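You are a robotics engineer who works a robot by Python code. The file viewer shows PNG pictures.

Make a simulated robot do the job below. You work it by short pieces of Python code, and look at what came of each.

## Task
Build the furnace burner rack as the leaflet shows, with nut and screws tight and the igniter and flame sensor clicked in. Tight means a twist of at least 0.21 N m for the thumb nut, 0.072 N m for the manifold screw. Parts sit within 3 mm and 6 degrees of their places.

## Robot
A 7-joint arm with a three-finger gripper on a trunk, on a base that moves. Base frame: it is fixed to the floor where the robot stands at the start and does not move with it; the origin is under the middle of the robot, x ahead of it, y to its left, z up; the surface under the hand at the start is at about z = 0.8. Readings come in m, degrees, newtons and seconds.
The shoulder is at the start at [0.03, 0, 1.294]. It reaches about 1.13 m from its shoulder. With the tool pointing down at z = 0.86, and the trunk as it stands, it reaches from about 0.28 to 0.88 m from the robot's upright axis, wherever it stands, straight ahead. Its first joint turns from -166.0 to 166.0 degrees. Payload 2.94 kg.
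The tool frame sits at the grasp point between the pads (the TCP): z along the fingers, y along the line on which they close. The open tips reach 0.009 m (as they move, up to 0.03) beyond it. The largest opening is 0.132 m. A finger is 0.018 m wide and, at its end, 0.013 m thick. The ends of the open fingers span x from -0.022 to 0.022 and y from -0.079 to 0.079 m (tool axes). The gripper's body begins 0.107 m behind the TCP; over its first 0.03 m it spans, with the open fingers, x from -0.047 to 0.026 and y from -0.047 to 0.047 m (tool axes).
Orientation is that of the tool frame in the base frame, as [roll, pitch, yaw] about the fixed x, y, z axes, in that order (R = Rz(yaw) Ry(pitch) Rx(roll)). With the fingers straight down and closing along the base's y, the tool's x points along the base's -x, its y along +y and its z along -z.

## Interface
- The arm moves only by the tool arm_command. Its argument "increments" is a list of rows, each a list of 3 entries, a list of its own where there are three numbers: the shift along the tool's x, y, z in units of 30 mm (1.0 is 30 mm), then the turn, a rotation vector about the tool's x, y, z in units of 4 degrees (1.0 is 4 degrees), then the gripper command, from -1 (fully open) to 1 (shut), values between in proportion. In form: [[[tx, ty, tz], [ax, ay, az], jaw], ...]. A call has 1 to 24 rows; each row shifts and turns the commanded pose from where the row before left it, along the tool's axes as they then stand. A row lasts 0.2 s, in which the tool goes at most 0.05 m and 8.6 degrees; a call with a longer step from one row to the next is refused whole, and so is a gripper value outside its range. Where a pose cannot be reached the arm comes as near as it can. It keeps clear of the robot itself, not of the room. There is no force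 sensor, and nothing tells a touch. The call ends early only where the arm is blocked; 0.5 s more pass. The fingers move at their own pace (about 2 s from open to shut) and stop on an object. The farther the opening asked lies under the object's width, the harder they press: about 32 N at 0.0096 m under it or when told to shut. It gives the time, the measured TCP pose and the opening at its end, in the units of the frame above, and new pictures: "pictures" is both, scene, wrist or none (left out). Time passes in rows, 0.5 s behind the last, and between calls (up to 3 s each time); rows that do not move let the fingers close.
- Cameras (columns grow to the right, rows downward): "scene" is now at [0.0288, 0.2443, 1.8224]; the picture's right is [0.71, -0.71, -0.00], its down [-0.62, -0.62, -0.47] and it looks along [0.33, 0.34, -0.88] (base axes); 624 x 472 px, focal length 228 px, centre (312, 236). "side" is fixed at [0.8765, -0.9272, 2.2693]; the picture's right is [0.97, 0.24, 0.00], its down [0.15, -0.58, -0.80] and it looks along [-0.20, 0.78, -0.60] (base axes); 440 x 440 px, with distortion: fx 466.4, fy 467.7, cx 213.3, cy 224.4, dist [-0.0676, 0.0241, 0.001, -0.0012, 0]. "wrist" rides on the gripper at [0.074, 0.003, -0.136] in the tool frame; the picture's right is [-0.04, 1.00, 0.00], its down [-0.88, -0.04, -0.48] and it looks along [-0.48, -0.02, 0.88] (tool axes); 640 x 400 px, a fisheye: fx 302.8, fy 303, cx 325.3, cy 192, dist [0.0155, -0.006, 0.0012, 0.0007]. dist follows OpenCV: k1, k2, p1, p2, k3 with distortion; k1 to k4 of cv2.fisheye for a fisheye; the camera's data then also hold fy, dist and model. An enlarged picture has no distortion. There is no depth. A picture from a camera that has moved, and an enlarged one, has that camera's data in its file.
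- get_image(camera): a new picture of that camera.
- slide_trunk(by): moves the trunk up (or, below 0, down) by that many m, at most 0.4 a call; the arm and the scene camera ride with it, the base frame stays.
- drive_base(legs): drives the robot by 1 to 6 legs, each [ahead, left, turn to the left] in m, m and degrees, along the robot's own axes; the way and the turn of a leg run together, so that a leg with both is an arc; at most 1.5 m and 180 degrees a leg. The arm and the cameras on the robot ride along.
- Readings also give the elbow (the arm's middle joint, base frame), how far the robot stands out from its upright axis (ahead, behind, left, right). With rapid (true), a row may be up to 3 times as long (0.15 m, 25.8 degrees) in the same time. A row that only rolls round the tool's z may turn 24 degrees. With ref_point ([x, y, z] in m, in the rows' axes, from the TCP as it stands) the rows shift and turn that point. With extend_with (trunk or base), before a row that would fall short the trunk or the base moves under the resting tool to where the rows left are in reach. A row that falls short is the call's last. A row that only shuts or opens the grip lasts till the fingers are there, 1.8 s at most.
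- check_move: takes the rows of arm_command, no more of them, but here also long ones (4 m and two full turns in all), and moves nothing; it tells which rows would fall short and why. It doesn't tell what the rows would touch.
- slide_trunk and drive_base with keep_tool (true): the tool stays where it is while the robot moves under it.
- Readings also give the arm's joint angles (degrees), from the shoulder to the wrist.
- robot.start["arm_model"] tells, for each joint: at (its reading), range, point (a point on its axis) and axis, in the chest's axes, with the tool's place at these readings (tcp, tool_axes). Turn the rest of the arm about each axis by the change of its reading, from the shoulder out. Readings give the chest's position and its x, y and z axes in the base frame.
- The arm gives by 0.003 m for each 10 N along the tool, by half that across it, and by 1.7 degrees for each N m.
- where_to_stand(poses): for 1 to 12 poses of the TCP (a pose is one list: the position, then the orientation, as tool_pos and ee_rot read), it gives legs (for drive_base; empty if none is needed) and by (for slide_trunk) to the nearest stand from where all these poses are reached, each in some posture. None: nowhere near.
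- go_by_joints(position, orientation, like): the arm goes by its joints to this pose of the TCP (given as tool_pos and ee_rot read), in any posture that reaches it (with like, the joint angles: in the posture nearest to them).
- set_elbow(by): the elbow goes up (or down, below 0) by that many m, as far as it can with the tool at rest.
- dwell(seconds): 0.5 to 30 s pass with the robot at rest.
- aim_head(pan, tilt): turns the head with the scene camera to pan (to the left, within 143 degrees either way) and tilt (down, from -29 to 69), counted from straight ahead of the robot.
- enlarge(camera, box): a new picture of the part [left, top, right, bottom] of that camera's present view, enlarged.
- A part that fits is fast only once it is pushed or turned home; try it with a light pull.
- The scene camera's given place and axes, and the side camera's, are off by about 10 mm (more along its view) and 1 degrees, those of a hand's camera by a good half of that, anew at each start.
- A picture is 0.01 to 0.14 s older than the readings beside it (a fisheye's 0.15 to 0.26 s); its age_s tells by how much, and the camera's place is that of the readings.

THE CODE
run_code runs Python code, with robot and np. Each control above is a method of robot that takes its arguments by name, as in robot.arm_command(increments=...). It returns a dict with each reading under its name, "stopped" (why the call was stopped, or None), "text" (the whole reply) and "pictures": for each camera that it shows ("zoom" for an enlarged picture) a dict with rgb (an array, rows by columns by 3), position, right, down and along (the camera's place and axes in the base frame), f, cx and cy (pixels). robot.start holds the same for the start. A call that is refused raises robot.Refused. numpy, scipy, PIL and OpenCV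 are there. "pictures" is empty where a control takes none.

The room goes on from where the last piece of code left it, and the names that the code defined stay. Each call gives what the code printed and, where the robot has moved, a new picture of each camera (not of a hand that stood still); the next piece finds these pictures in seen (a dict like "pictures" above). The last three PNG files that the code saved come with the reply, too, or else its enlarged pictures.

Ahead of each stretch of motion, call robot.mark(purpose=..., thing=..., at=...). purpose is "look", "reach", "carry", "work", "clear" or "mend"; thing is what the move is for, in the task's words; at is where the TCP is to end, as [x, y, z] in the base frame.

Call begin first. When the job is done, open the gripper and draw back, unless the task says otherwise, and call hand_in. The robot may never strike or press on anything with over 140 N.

Request:
begin()

```text
The code runs in /workdir/runs/start0.
t: 0.0
tool_pos: [0.5274, 0.1126, 1.0863]
ee_rot: [-179.9, -0.2, -180.0]
finger_gap: 0.1319
joint angles: [-12.6, 11.9, 27.3, 103.3, 0.0, 37.3, 12.6]
elbow: [0.2456, 0.0467, 1.6584]
trunk travel left (down, up): [-0.358, 0.182]
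robot x, y, heading: [0.0016, 0.0023, 0.2]
stands out: [0.588, 0.27, 0.316, 0.27]
chest position: [0.0056, 0.0033, 1.2929]
chest axes: [[1.0, 0.0, -0.0042], [0.0, 1.0, -0.0018], [0.0042, 0.0018, 1.0]]
head pan, tilt: [45.0, 61.5]
at 0 s; pictures: scene, wrist, side
```

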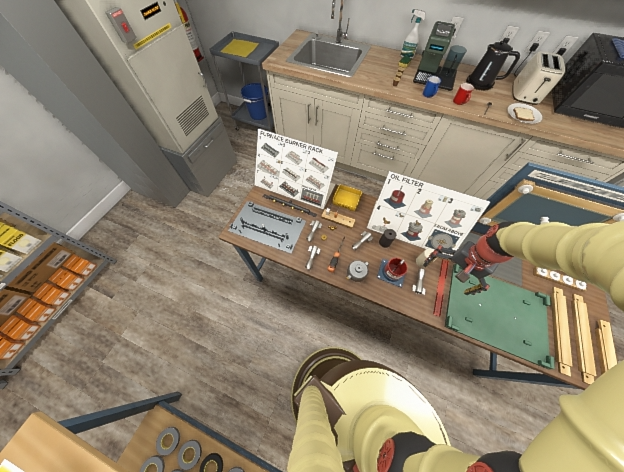

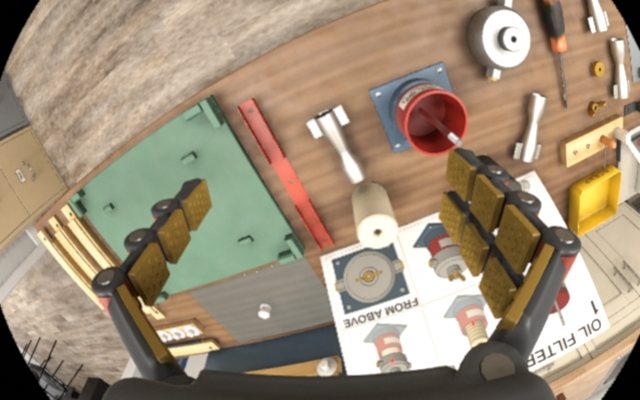

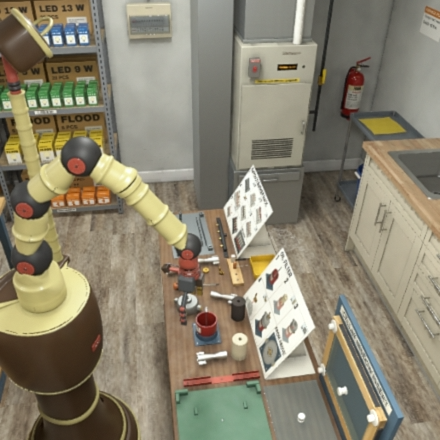

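```python
import json
print({k:v for k,v in robot.start.items() if k not in('pictures',)})
from PIL import Image
r=robot.enlarge(camera='scene',box=[245,120,349,215])
z=r['pictures']['zoom']; print({k:v for k,v in z.items() if k!='rgb'}, z['rgb'].shape)
Image.fromarray(z['rgb']).save('a.png')
r=robot.enlarge(camera='scene',box=[225,180,375,290])
Image.fromarray(r['pictures']['zoom']['rgb']).save('b.png')
```

```text
{'stopped': None, 'text': 't: 0.0\ntool_pos: [0.5274, 0.1126, 1.0863]\nee_rot: [-179.9, -0.2, -180.0]\nfinger_gap: 0.1319\njoint angles: [-12.6, 11.9, 27.3, 103.3, 0.0, 37.3, 12.6]\nelbow: [0.2456, 0.0467, 1.6584]\ntrunk travel left (down, up): [-0.358, 0.182]\nrobot x, y, heading: [0.0016, 0.0023, 0.2]\nstands out: [0.588, 0.27, 0.316, 0.27]\nchest position: [0.0056, 0.0033, 1.2929]\nchest axes: [[1.0, 0.0, -0.0042], [0.0, 1.0, -0.0018], [0.0042, 0.0018, 1.0]]\nhead pan, tilt: [45.0, 61.5]', 't': 0.0, 'tool_pos': [0.5274, 0.1126, 1.0863], 'ee_rot': [-179.9, -0.2, -180.0], 'finger_gap': 0.1319, 'joint angles': [-12.6, 11.9, 27.3, 103.3, 0.0, 37.3, 12.6], 'elbow': [0.2456, 0.0467, 1.6584], 'trunk travel left (down, up)': [-0.358, 0.182], 'robot x, y, heading': [0.0016, 0.0023, 0.2], 'stands out': [0.588, 0.27, 0.316, 0.27], 'chest position': [0.0056, 0.0033, 1.2929], 'chest axes': [[1.0, 0.0, -0.0042], [0.0, 1.0, -0.0018], [0.0042, 0.0018, 1.0]], 'head pan, tilt': [45.0, 61.5], 'arm_model': {'at': [-12.63, 11.9, 27.31, 103.27, 0.0, 37.32, 12.63], 'range': [[-164.0, 164.0], [-84.0, 118.0], [-26.0, 95.0], [2.0, 147.0], [-164.0, 164.0], [-115.0, 115.0], [-172.0, 172.0]], 'point': [[0.0253, -0.0021, -0.1768], [0.0245, -0.0024, 0.0012], [0.0686, 0.0073, 0.2202], [0.2373, 0.045, 0.3679], [0.3483, 0.0699, 0.289], [0.5161, 0.1077, 0.0671], [0.5166, 0.1079, -0.0029]],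 'axis': [[0.0042, 0.0018, -1.0], [-0.2186, 0.9758, 0.0009], [-0.2186, 0.9758, 0.0009], [-0.2186, 0.9758, 0.0009], [0.5977, 0.1346, -0.7904], [-0.2186, 0.9758, 0.0009], [0.0076, 0.0026, -1.0]], 'slides': [False, False, False, False, False, False, False], 'tcp': [0.5181, 0.1084, -0.2008], 'tool_axes': [[-1.0, 0.0001, -0.0076], [0.0001, 1.0, 0.0026], [0.0076, 0.0026, -1.0]]}}
{'position': array([0.0288, 0.2443, 1.8224]), 'right': array([ 0.7066, -0.7076, -0.0017]), 'down': array([-0.624, -0.622, -0.473]), 'along': array([ 0.3336,  0.3353, -0.8811]), 'f': 1133.0, 'cx': 386.5, 'cy': 576.3, 'age_s': 0.104} (472, 624, 3)
at 0 s; pictures: a.png, b.png
```

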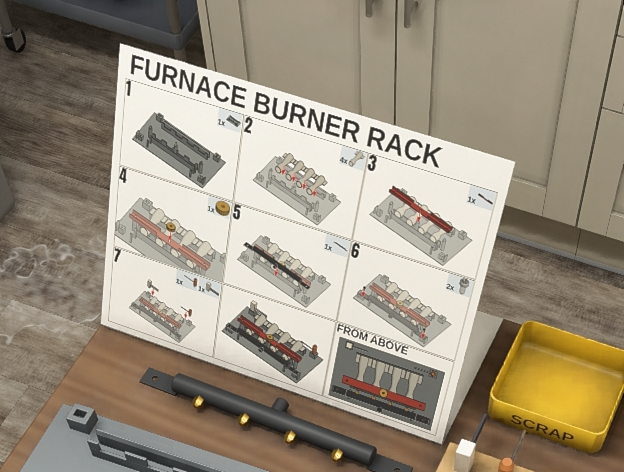

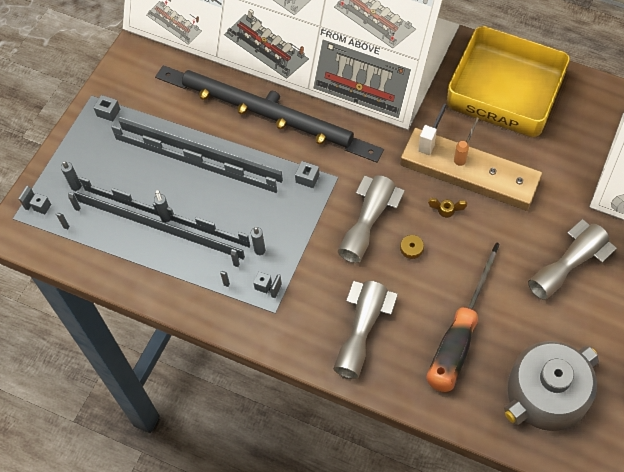

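```python
def zoom(cam,box,name,scale=1):
    r=robot.enlarge(camera=cam,box=box)
    z=r['pictures']['zoom']
    im=Image.fromarray(z['rgb'])
    if scale!=1: im=im.resize((int(im.width*scale),int(im.height*scale)),Image.LANCZOS)
    im.save(name)
    return z
z1=zoom('scene',[252,130,338,195],'a.png',2)
z2=zoom('scene',[252,155,338,220],'b.png',2)
z3=zoom('scene',[225,180,329,258],'c.png',2)
print(z1['f'],z2['f'],z3['f'])
```

```text
1654.6 1654.6 1368.3
at 0 s; pictures: a.png, b.png, c.png
```

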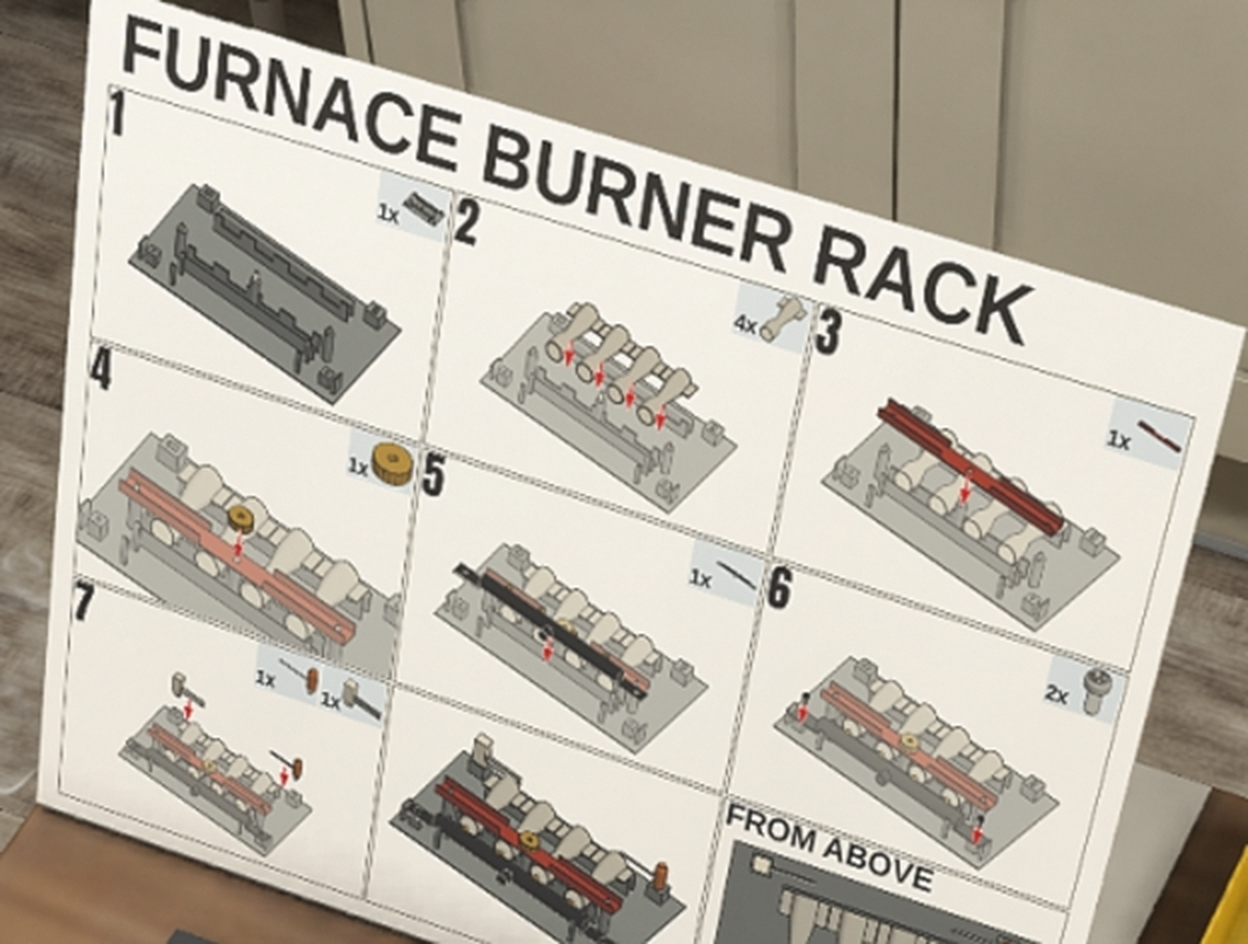

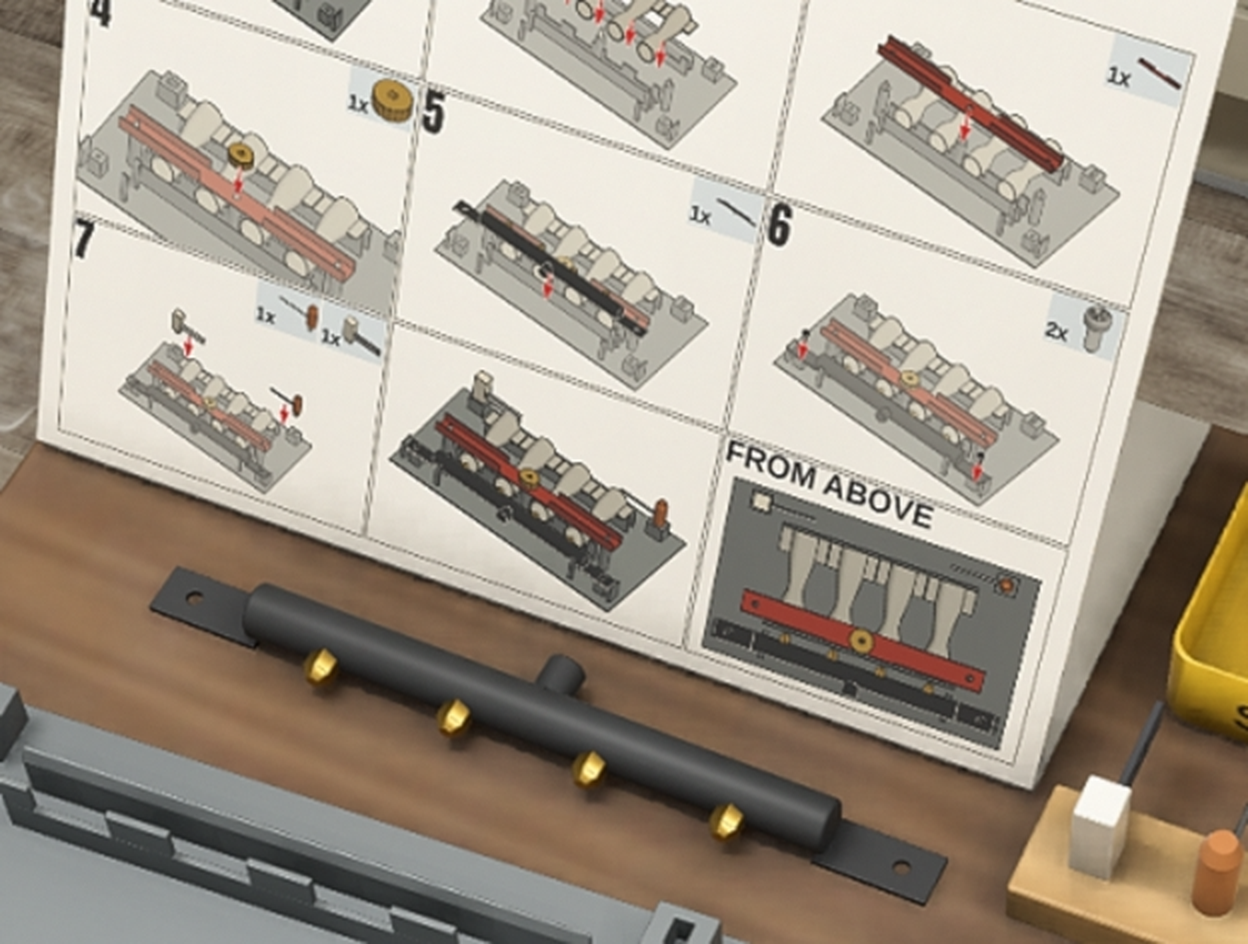

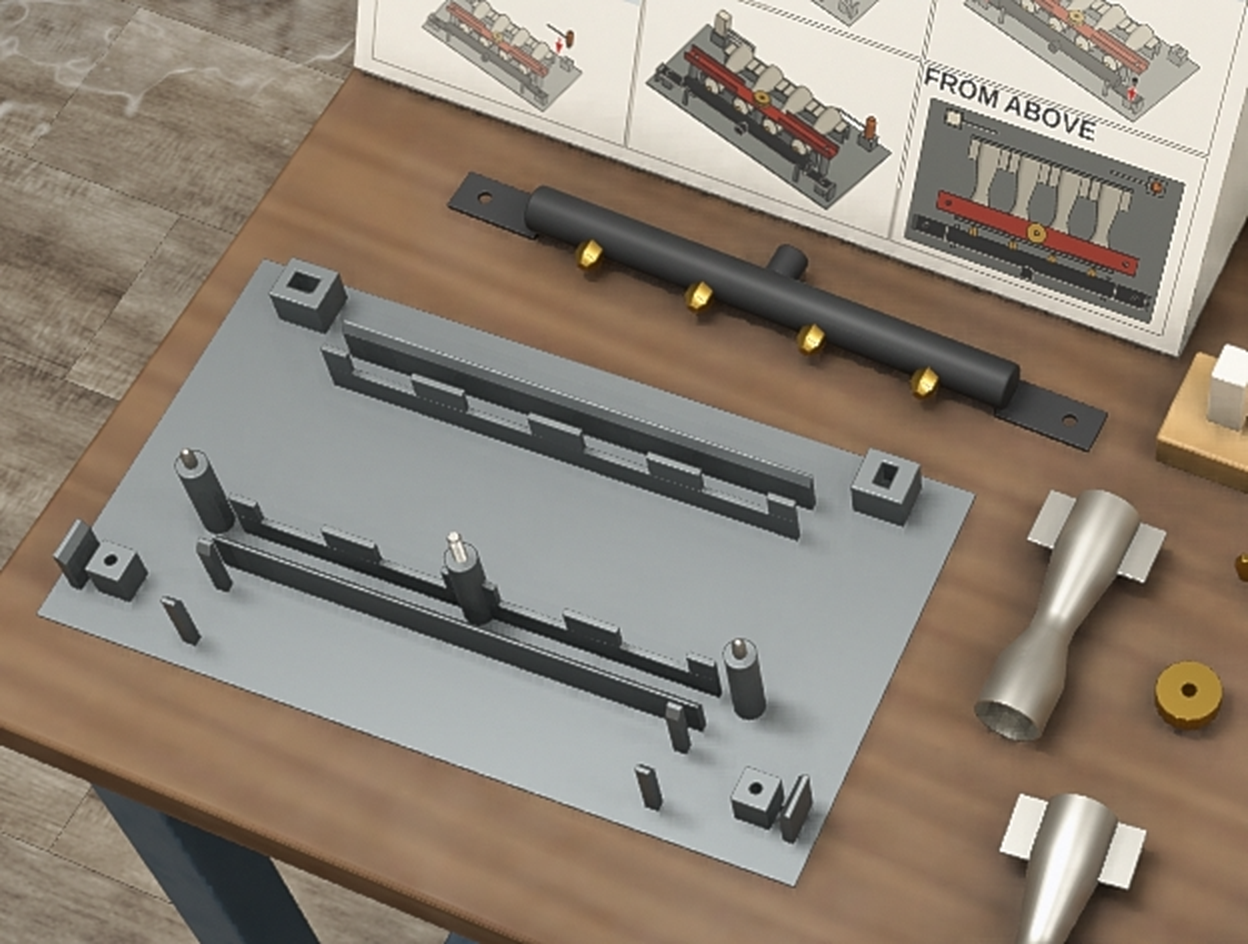

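```python
z4=zoom('scene',[295,185,399,263],'a.png',2)
z5=zoom('scene',[365,235,469,313],'b.png',2)
z6=zoom('side',[155,190,305,400],'c.png',2)
```

```text
at 0 s; pictures: a.png, b.png, c.png
```

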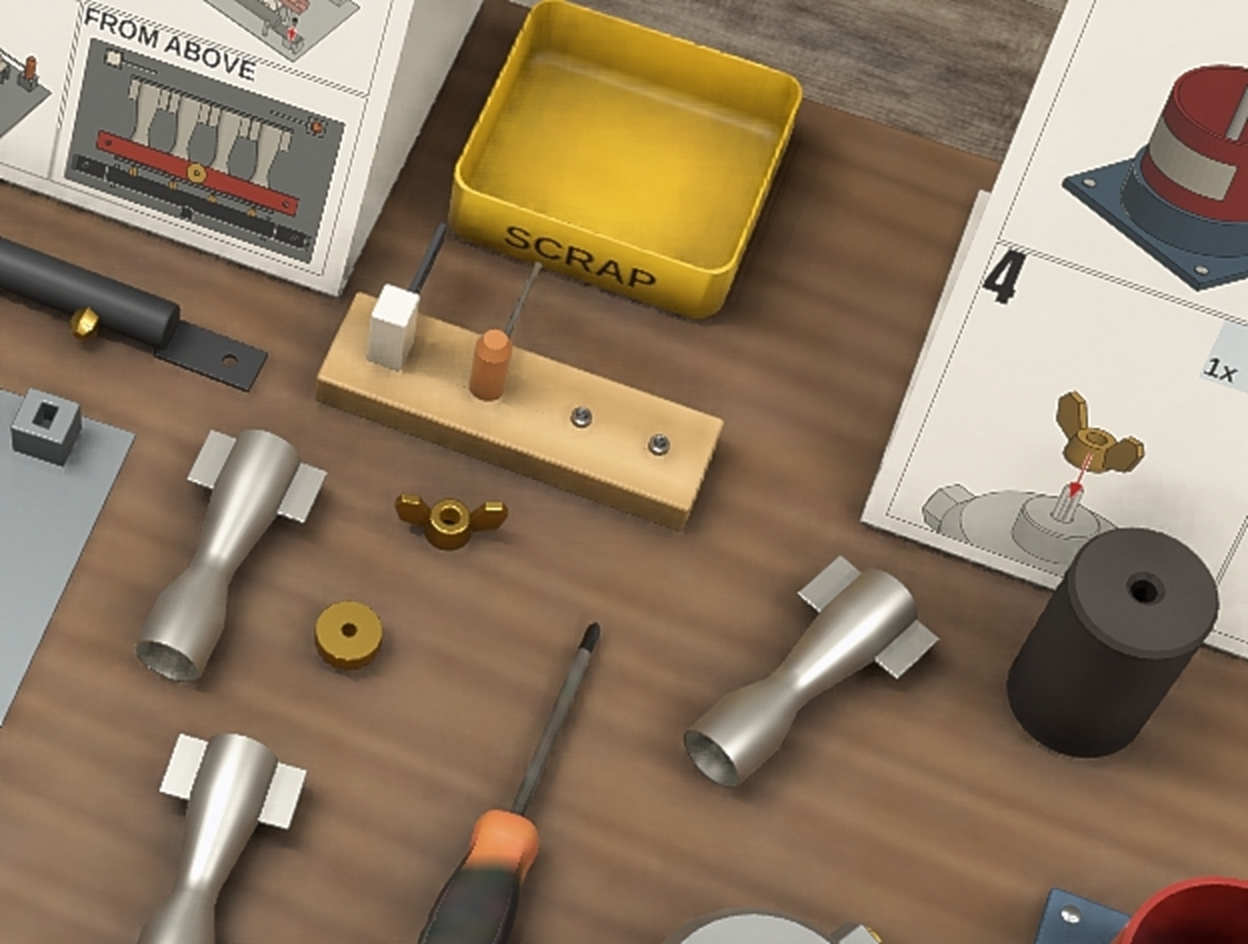

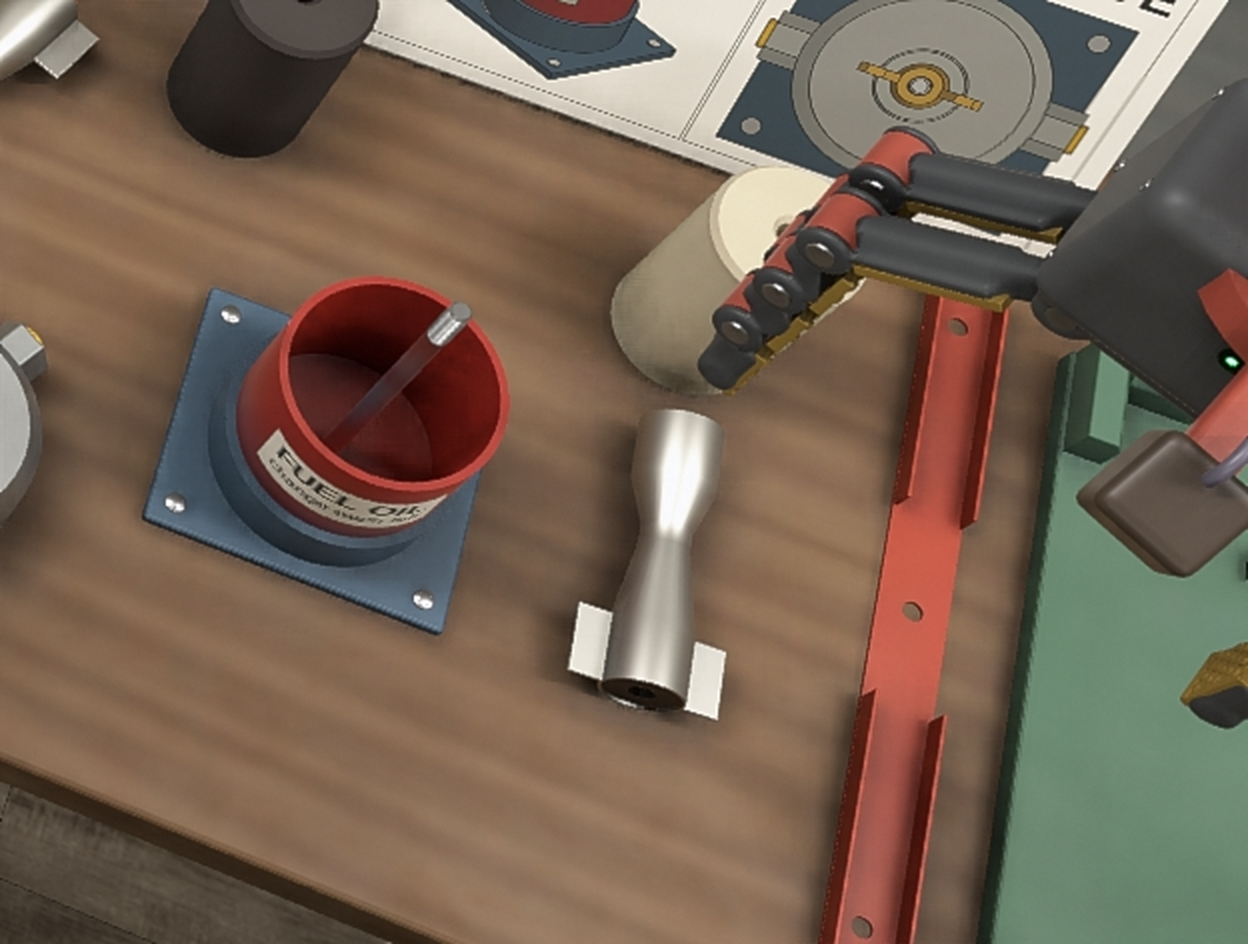

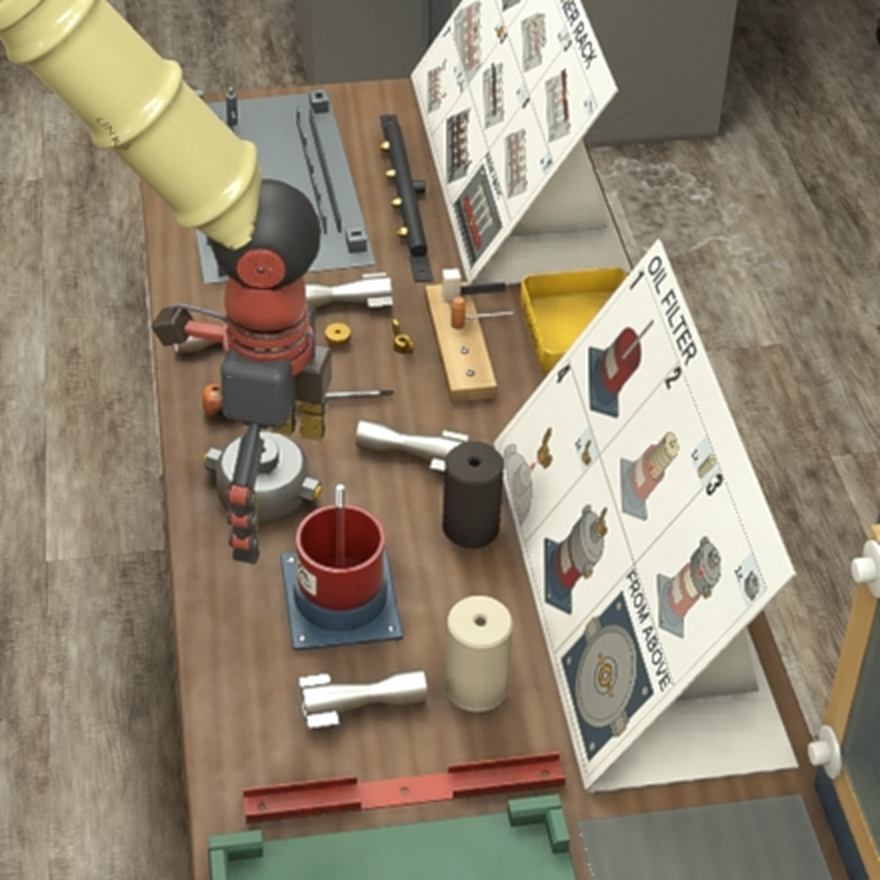

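```python
import cv2
from scipy.spatial.transform import Rotation as Rot
np.set_printoptions(precision=4,suppress=True,linewidth=160)
def ray(c,u,v):
    x=(u-c['cx'])/c['f']; y=(v-c['cy'])/c.get('fy',c['f'])
    if 'dist' in c and c.get('dist') is not None:
        d=np.array(c['dist'],float)
        p=np.array([[[x,y]]],float)
        if 'fish' in str(c.get('model','')):
            th_d=np.hypot(x,y); th=th_d
            for _ in range(20):
                th=th_d/(1+d[0]*th**2+d[1]*th**4+d[2]*th**6+d[3]*th**8)
            s=np.sin(th)/max(th_d,1e-9)
            dd=np.array(c['right'])*x*s+np.array(c['down'])*y*s+np.array(c['along'])*np.cos(th)
            return np.array(c['position']),dd/np.linalg.norm(dd)
        else:
            x,y=cv2.undistortPoints(p,np.eye(3),d).ravel()
    dd=np.array(c['right'])*x+np.array(c['down'])*y+np.array(c['along'])
    return np.array(c['position']),dd/np.linalg.norm(dd)
def onz(c,u,v,z=0.8):
    o,d=ray(c,u,v); return o+d*(z-o[2])/d[2]
def tri(rays):
    A=np.zeros((3,3));b=np.zeros(3)
    for o,d in rays:
        M=np.eye(3)-np.outer(d,d);A+=M;b+=M@o
    p=np.linalg.solve(A,b)
    return p,[float(np.linalg.norm(np.cross(p-o,d))) for o,d in rays]
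for k,c in robot.start['pictures'].items(): print(k,{a:b for a,b in c.items() if a!='rgb'})
def P2(c,u,v,z=0.8): return onz(c,(u+.5)/2-.5,(v+.5)/2-.5,z)
for n,p in dict(FL=(39,612),FR=(795,885),BR=(974,494),BL=(264,262)).items(): print(n,P2(z3,*p))
print('table edge',P2(z3,0,722),P2(z3,480,935),P2(z3,355,72),P2(z3,0,575))
print('leaflet',P2(z3,357,72),P2(z3,1178,355))
print('manifold holes',P2(z3,485,198),P2(z3,1070,421))
print('b1',P2(z4,168,660,.813),P2(z4,270,445,.813))
print('b3',P2(z4,712,758,.813),P2(z4,888,590,.813))
print('b4',P2(z5,643,692,.813),P2(z5,680,420,.813))
print('nut',P2(z4,349,630,.81),'screws',P2(z4,581,416,.82),P2(z4,659,444,.82))
print('bar',P2(z5,958,326),P2(z5,912,611),P2(z5,862,927))
print('tri tray BR',tri([ray(z3,974/2,494/2),ray(z6,374/2,264/2)]))
print('tri bar',tri([ray(z5,912/2,611/2),ray(z6,405/2,790/2)]))
print('tri nut',tri([ray(z4,349/2,630/2),ray(z6,338/2,331/2)]))
```

```text
scene {'position': array([0.0288, 0.2443, 1.8224]), 'right': array([ 0.7066, -0.7076, -0.0017]), 'down': array([-0.624, -0.622, -0.473]), 'along': array([ 0.3336,  0.3353, -0.8811]), 'f': 228.0, 'cx': 312.0, 'cy': 236.0, 'age_s': 0.104}
wrist {'position': array([0.4539, 0.1167, 1.2226]), 'right': array([ 0.0428,  0.9991, -0.0005]), 'down': array([ 0.8793, -0.0375,  0.4747]), 'along': array([ 0.4743, -0.0207, -0.8801]), 'f': 302.8, 'cx': 325.3, 'cy': 192.0, 'fy': 303.0, 'dist': array([ 0.0155, -0.006 ,  0.0012,  0.0007]), 'model': 'fisheye', 'age_s': 0.175}
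side {'position': array([ 0.8765, -0.9272,  2.2693]), 'right': array([0.9698, 0.244 , 0.    ]), 'down': array([ 0.1456, -0.5789, -0.8023]), 'along': array([-0.1957,  0.778 , -0.597 ]), 'f': 466.4, 'cx': 213.3, 'cy': 224.4, 'fy': 467.7, 'dist': array([-0.0676,  0.0241,  0.001 , -0.0012,  0.    ]), 'model': 'radial', 'age_s': 0.112}
FL [0.1331 0.9617 0.8   ]
FR [0.2759 0.6372 0.8   ]
BR [0.4585 0.7197 0.8   ]
BL [0.3152 1.0422 0.8   ]
table edge [0.0904 0.9291 0.8   ] [0.1712 0.7111 0.8   ] [0.4153 1.1018 0.8   ] [0.1319 0.9889 0.8   ]
leaflet [0.416  1.1011 0.8   ] [0.5754 0.7073 0.8   ]
manifold holes [0.4109 0.9985 0.8   ] [0.5155 0.7168 0.8   ]
b1 [0.3858 0.6247 0.813 ] [0.4907 0.6679 0.813 ]
b3 [0.5106 0.4359 0.813 ] [0.6229 0.4338 0.813 ]
b4 [0.544  0.0939 0.813 ] [0.6453 0.1419 0.813 ]
nut [0.4503 0.5822 0.81  ] screws [0.593 0.58  0.82 ] [0.6059 0.5468 0.82  ]
bar [0.7659 0.0836 0.8   ] [0.6492 0.0367 0.8   ] [ 0.5331 -0.0103  0.8   ]
tri tray BR (array([0.4595, 0.72  , 0.8212]), [0.012227459873655906, 0.012227459873655984])
tri bar (array([0.6503, 0.0488, 0.8205]), [0.014819661059133175, 0.01481966105913329])
tri nut (array([0.4512, 0.584 , 0.8351]), [0.013676822903219199, 0.0136768229032191])
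at 0 s; pictures: none, as the robot has not moved
```

```python
z7=zoom('scene',[290,215,394,293],'a.png',2)
z8=zoom('wrist',[290,70,396,200],'b.png',2)
sc=robot.start['pictures']['scene']
Image.fromarray(sc['rgb']).resize((1248,944),Image.LANCZOS).save('c.png')
print({k:v for k,v in z8.items() if k!='rgb'},z8['rgb'].shape)
for p in [(222,236),(586,388)]: print('edge',onz(sc,*p,0.8))
for p,z in [((180,395),0.8),((180,395),0.3),((38,412),0.85),((110,262),0.5),((260,278),0.0)]: print(p,onz(sc,*p,z))
```

```text
{'position': array([0.4539, 0.1167, 1.2226]), 'right': array([ 0.0428,  0.9991, -0.0005]), 'down': array([ 0.8793, -0.0375,  0.4747]), 'along': array([ 0.4743, -0.0207, -0.8801]), 'f': 1392.1, 'cx': 231.2, 'cy': 602.5, 'age_s': 0.175} (640, 640, 3)
edge [0.0923 0.958  0.8   ]
edge [ 0.6829 -0.5488  0.8   ]
(180, 395) [-0.4027  0.5073  0.8   ]
(180, 395) [-0.6137  0.6359  0.3   ]
(38, 412) [-0.7506  0.7957  0.85  ]
(110, 262) [-0.4862  1.5068  0.5   ]
(260, 278) [0.1371 0.9638 0.    ]
at 0 s; pictures: a.png, b.png, c.png
```

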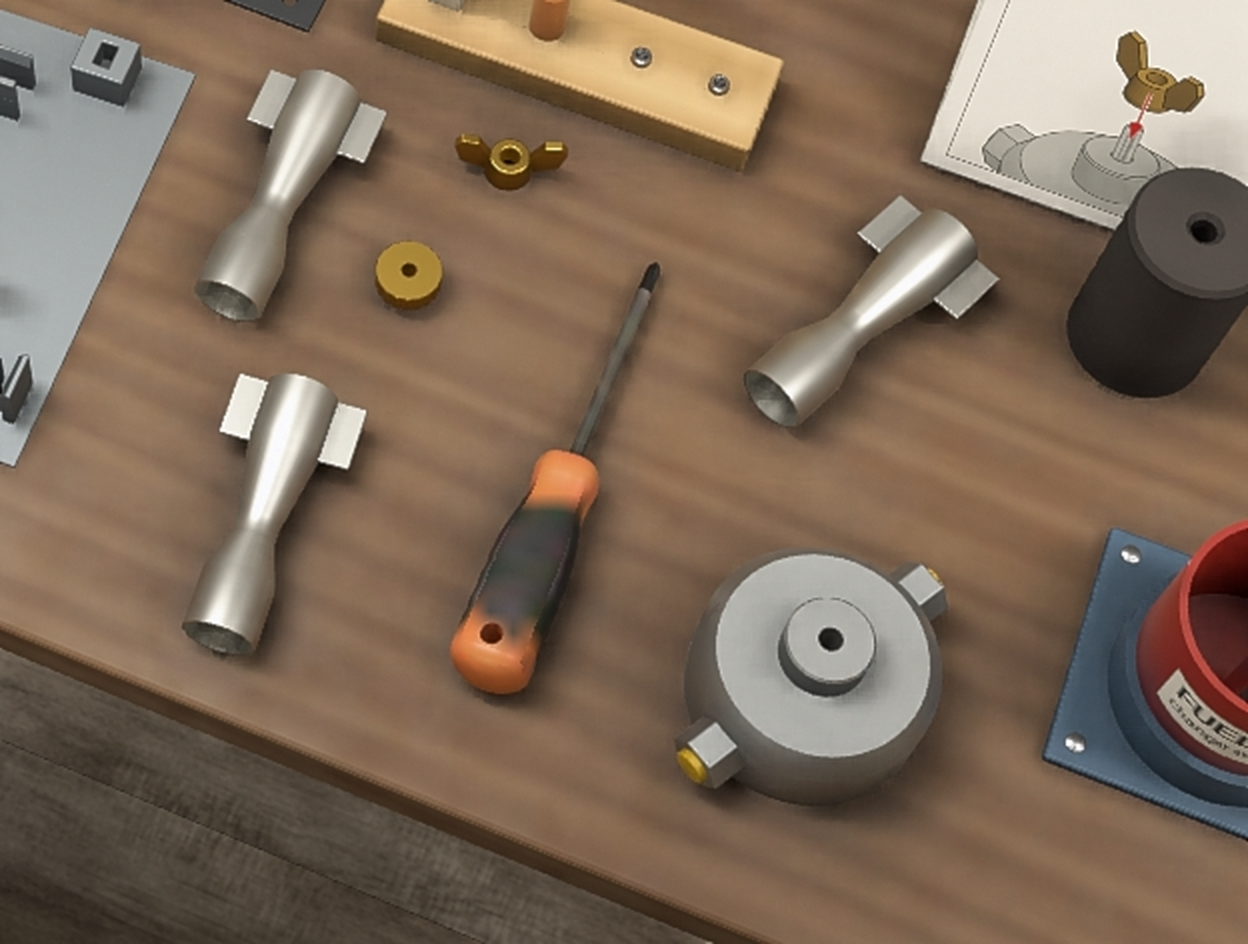

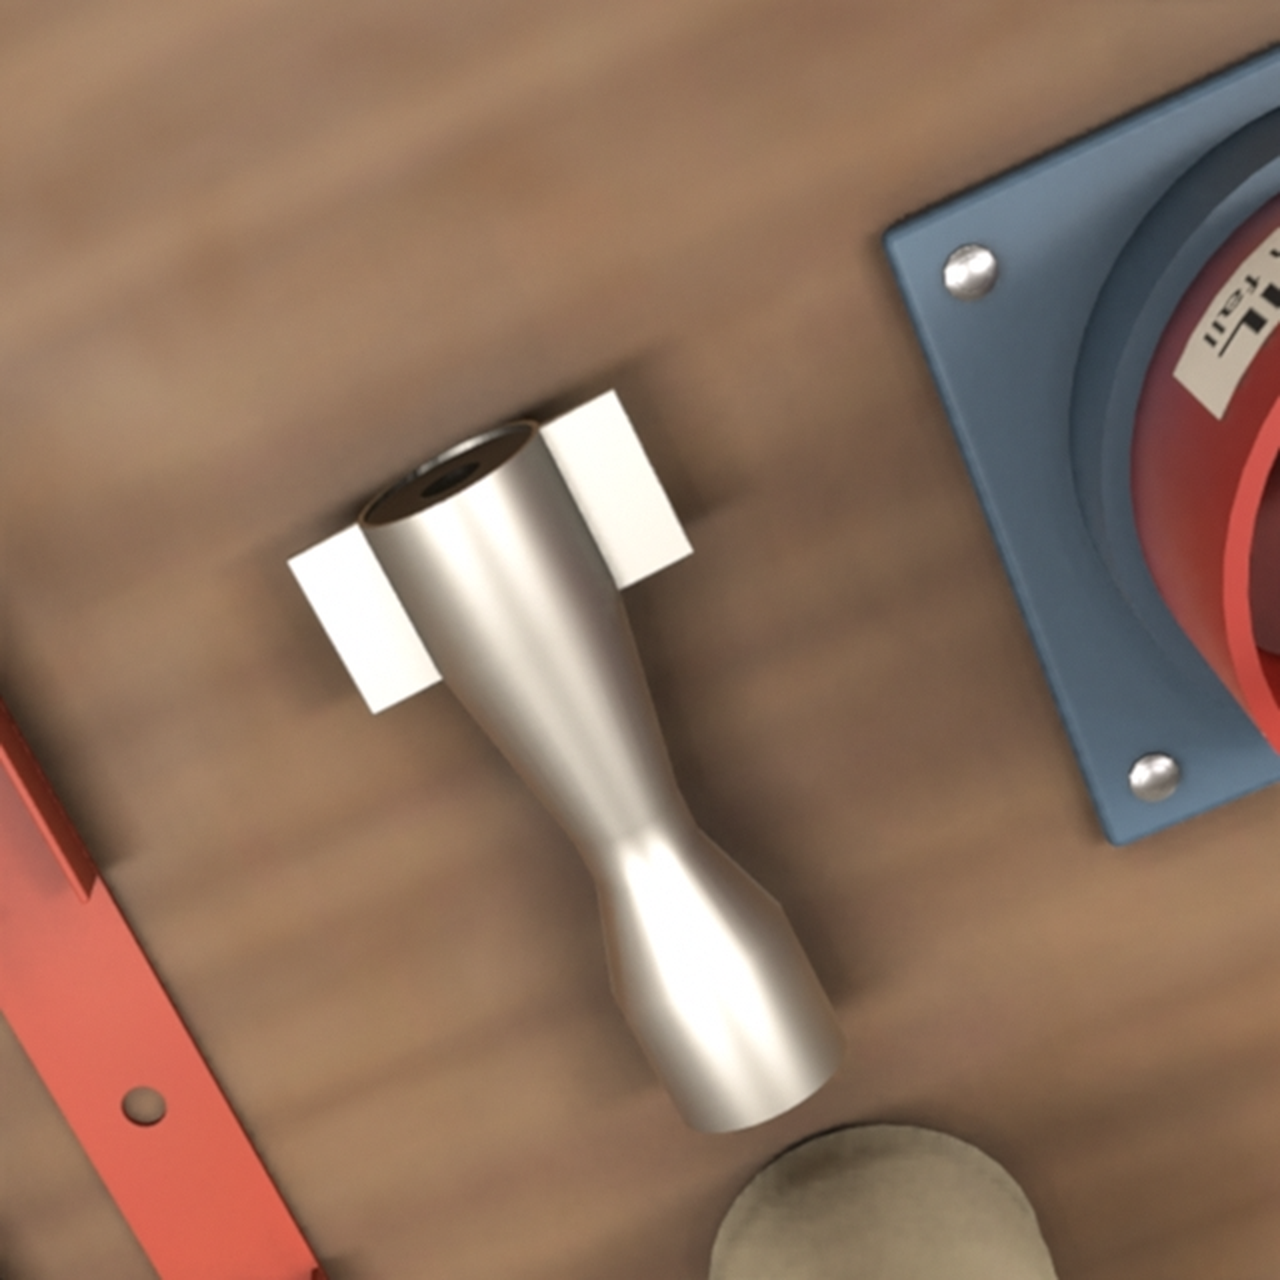

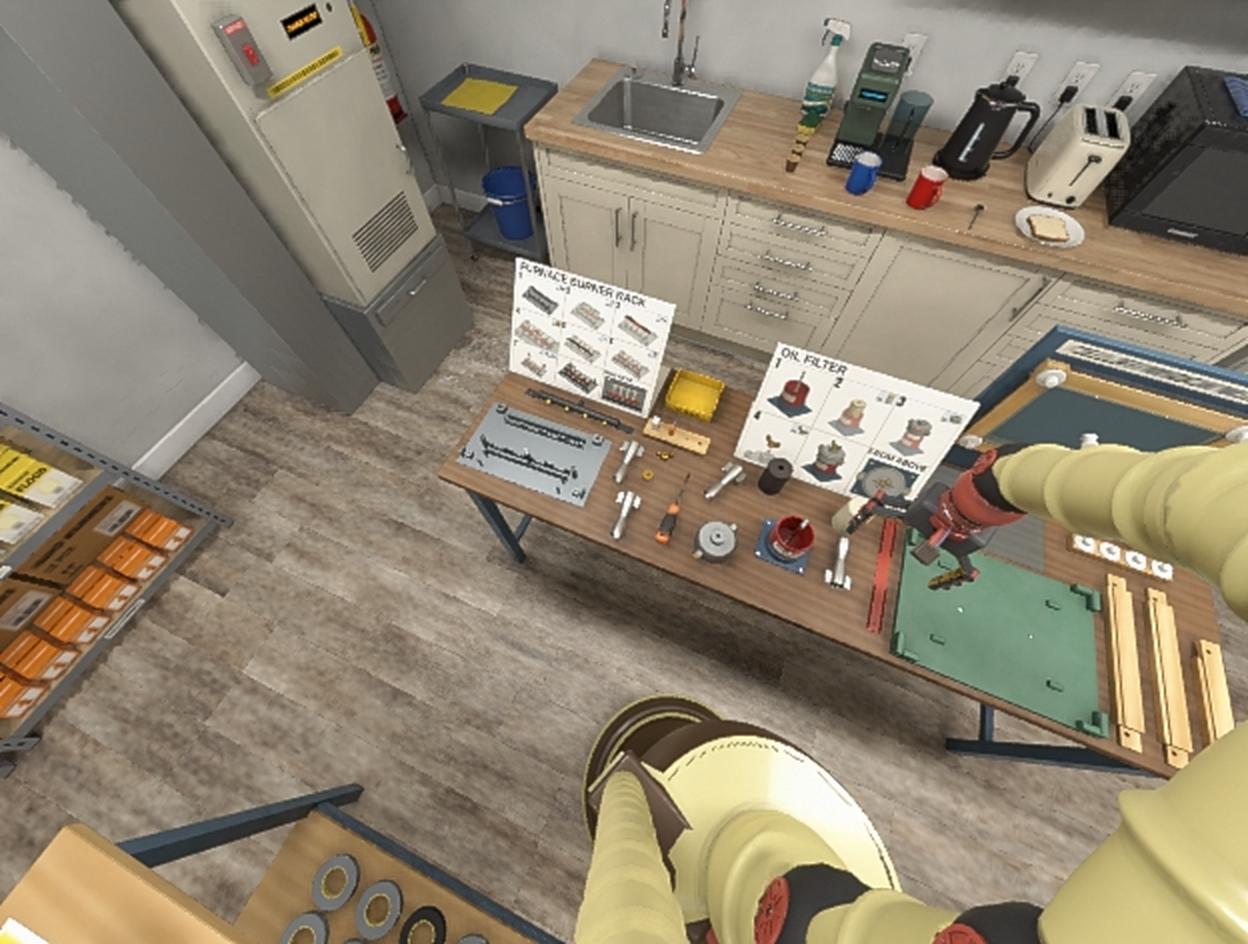

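```python
import time, pickle, os
def unit(v): v=np.array(v,float); return v/np.linalg.norm(v)
def Rrpy(e): return Rot.from_euler('xyz',e,degrees=True).as_matrix()
def Rz(a): return Rot.from_euler('z',a,degrees=True).as_matrix()
def Rdown(psi): return Rz(psi)@np.diag([-1.,1,-1])   # camera looks toward heading psi
S={'r':robot.start,'p':np.array(robot.start['tool_pos']),'R':Rrpy(robot.start['ee_rot']),'jaw':-1.0}
V={}   # stored views
def shot(cam,box,key,scale=2,save=True):
    r=robot.enlarge(camera=cam,box=[int(round(b)) for b in box])
    z=dict(r['pictures']['zoom']); z['cam']=cam; z['scale']=scale
    z['tp']=np.array(S['r']['tool_pos']); z['tR']=Rrpy(S['r']['ee_rot']); z['pose_id']=S.get('id',0)
    V[key]=z
    if save:
        im=Image.fromarray(z['rgb']); im.resize((int(im.width*scale),int(im.height*scale)),Image.LANCZOS).save(key+'.png')
    return z
for k,z in dict(s0_3=z3,s0_4=z4,s0_5=z5,s0_7=z7).items():
    z=dict(z);z.update(cam='scene',scale=2,pose_id=0);V[k]=z
z=dict(z8);z.update(cam='wrist',scale=2,pose_id=0,tp=S['p'].copy(),tR=S['R'].copy());V['w0_b4']=z
CAL={'scene':np.zeros(6),'wrist':np.zeros(6),'side':np.zeros(6)}
def campose(z,cal=None):
    cal=CAL[z['cam']] if cal is None else cal
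    M=np.array([z['right'],z['down'],z['along']],float).T
    U,_,Vt=np.linalg.svd(M);M=U@Vt
    return np.array(z['position'])+M@cal[:3],M@Rot.from_rotvec(cal[3:]).as_matrix()
def vray(key,u,v,cal=None):
    z=V[key];s=z['scale'];u=(u+.5)/s-.5;v=(v+.5)/s-.5
    o,M=campose(z,cal);return o,unit(M@np.array([(u-z['cx'])/z['f'],(v-z['cy'])/z['f'],1]))
def vproj(key,P,cal=None):
    z=V[key];s=z['scale'];o,M=campose(z,cal);q=(np.atleast_2d(P)-o)@M
    uv=np.c_[q[:,0]/q[:,2]*z['f']+z['cx'],q[:,1]/q[:,2]*z['f']+z['cy']]
    return np.squeeze((uv+.5)*s-.5)
def vz(key,u,v,zz):
    o,d=vray(key,u,v);return o+d*(zz-o[2])/d[2]
pairs={'rivet1':((423,599),(970,271)),'corner':((440,631),(886,234)),'barhole':((912,611),(144,1105)),'wingA':((568,669),(613,390)),'wingB':((718,719),(288,562)),'wingC':((581,603),(693,551)),'wingD':((726,652),(374,713))}
for n,(a,b) in pairs.items(): print(n,tri([vray('s0_5',*a),vray('w0_b4',*b)]),vz('s0_5',*a,.815),vz('w0_b4',*b,.815))
shot('wrist',[420,130,580,330],'w0_f2');shot('wrist',[90,160,250,360],'w0_f1')
shot('scene',[415,215,519,310],'s0_hand')
for k,b in dict(w0_blue=[360,50,470,160],w0_bar1=[220,85,326,191],w0_bar2=[260,160,366,266],w0_head=[450,0,556,106]).items(): shot('wrist',b,k,save=False)
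```

```text
rivet1 (array([0.5218, 0.1781, 0.8137]), [0.008699657190589337, 0.008699657190589325]) [0.515  0.1717 0.815 ] [0.5272 0.1849 0.815 ]
corner (array([0.5174, 0.1665, 0.81  ]), [0.008583803720455554, 0.00858380372045556]) [0.5093 0.1602 0.815 ] [0.5217 0.1729 0.815 ]
barhole (array([0.6634, 0.0424, 0.7841]), [0.00993488083956249, 0.009934880839562482]) [0.6402 0.0397 0.815 ] [0.6527 0.0559 0.815 ]
wingA (array([0.5366, 0.1263, 0.8143]), [0.009449351641536116, 0.009449351641536267]) [0.5308 0.1185 0.815 ] [0.5415 0.1343 0.815 ]
wingB (array([0.5644, 0.0759, 0.8019]), [0.009675461032695521, 0.00967546103269559]) [0.5538 0.0692 0.815 ] [0.5644 0.0859 0.815 ]
wingC (array([0.5562, 0.1374, 0.8261]), [0.009449342072296744, 0.009449342072296682]) [0.5554 0.129  0.815 ] [0.5653 0.1457 0.815 ]
wingD (array([0.5838, 0.0886, 0.8131]), [0.009770653283751205, 0.009770653283751131]) [0.5776 0.0806 0.815 ] [0.5881 0.0973 0.815 ]
at 0 s; pictures: w0_f2.png, w0_f1.png, s0_hand.png
```

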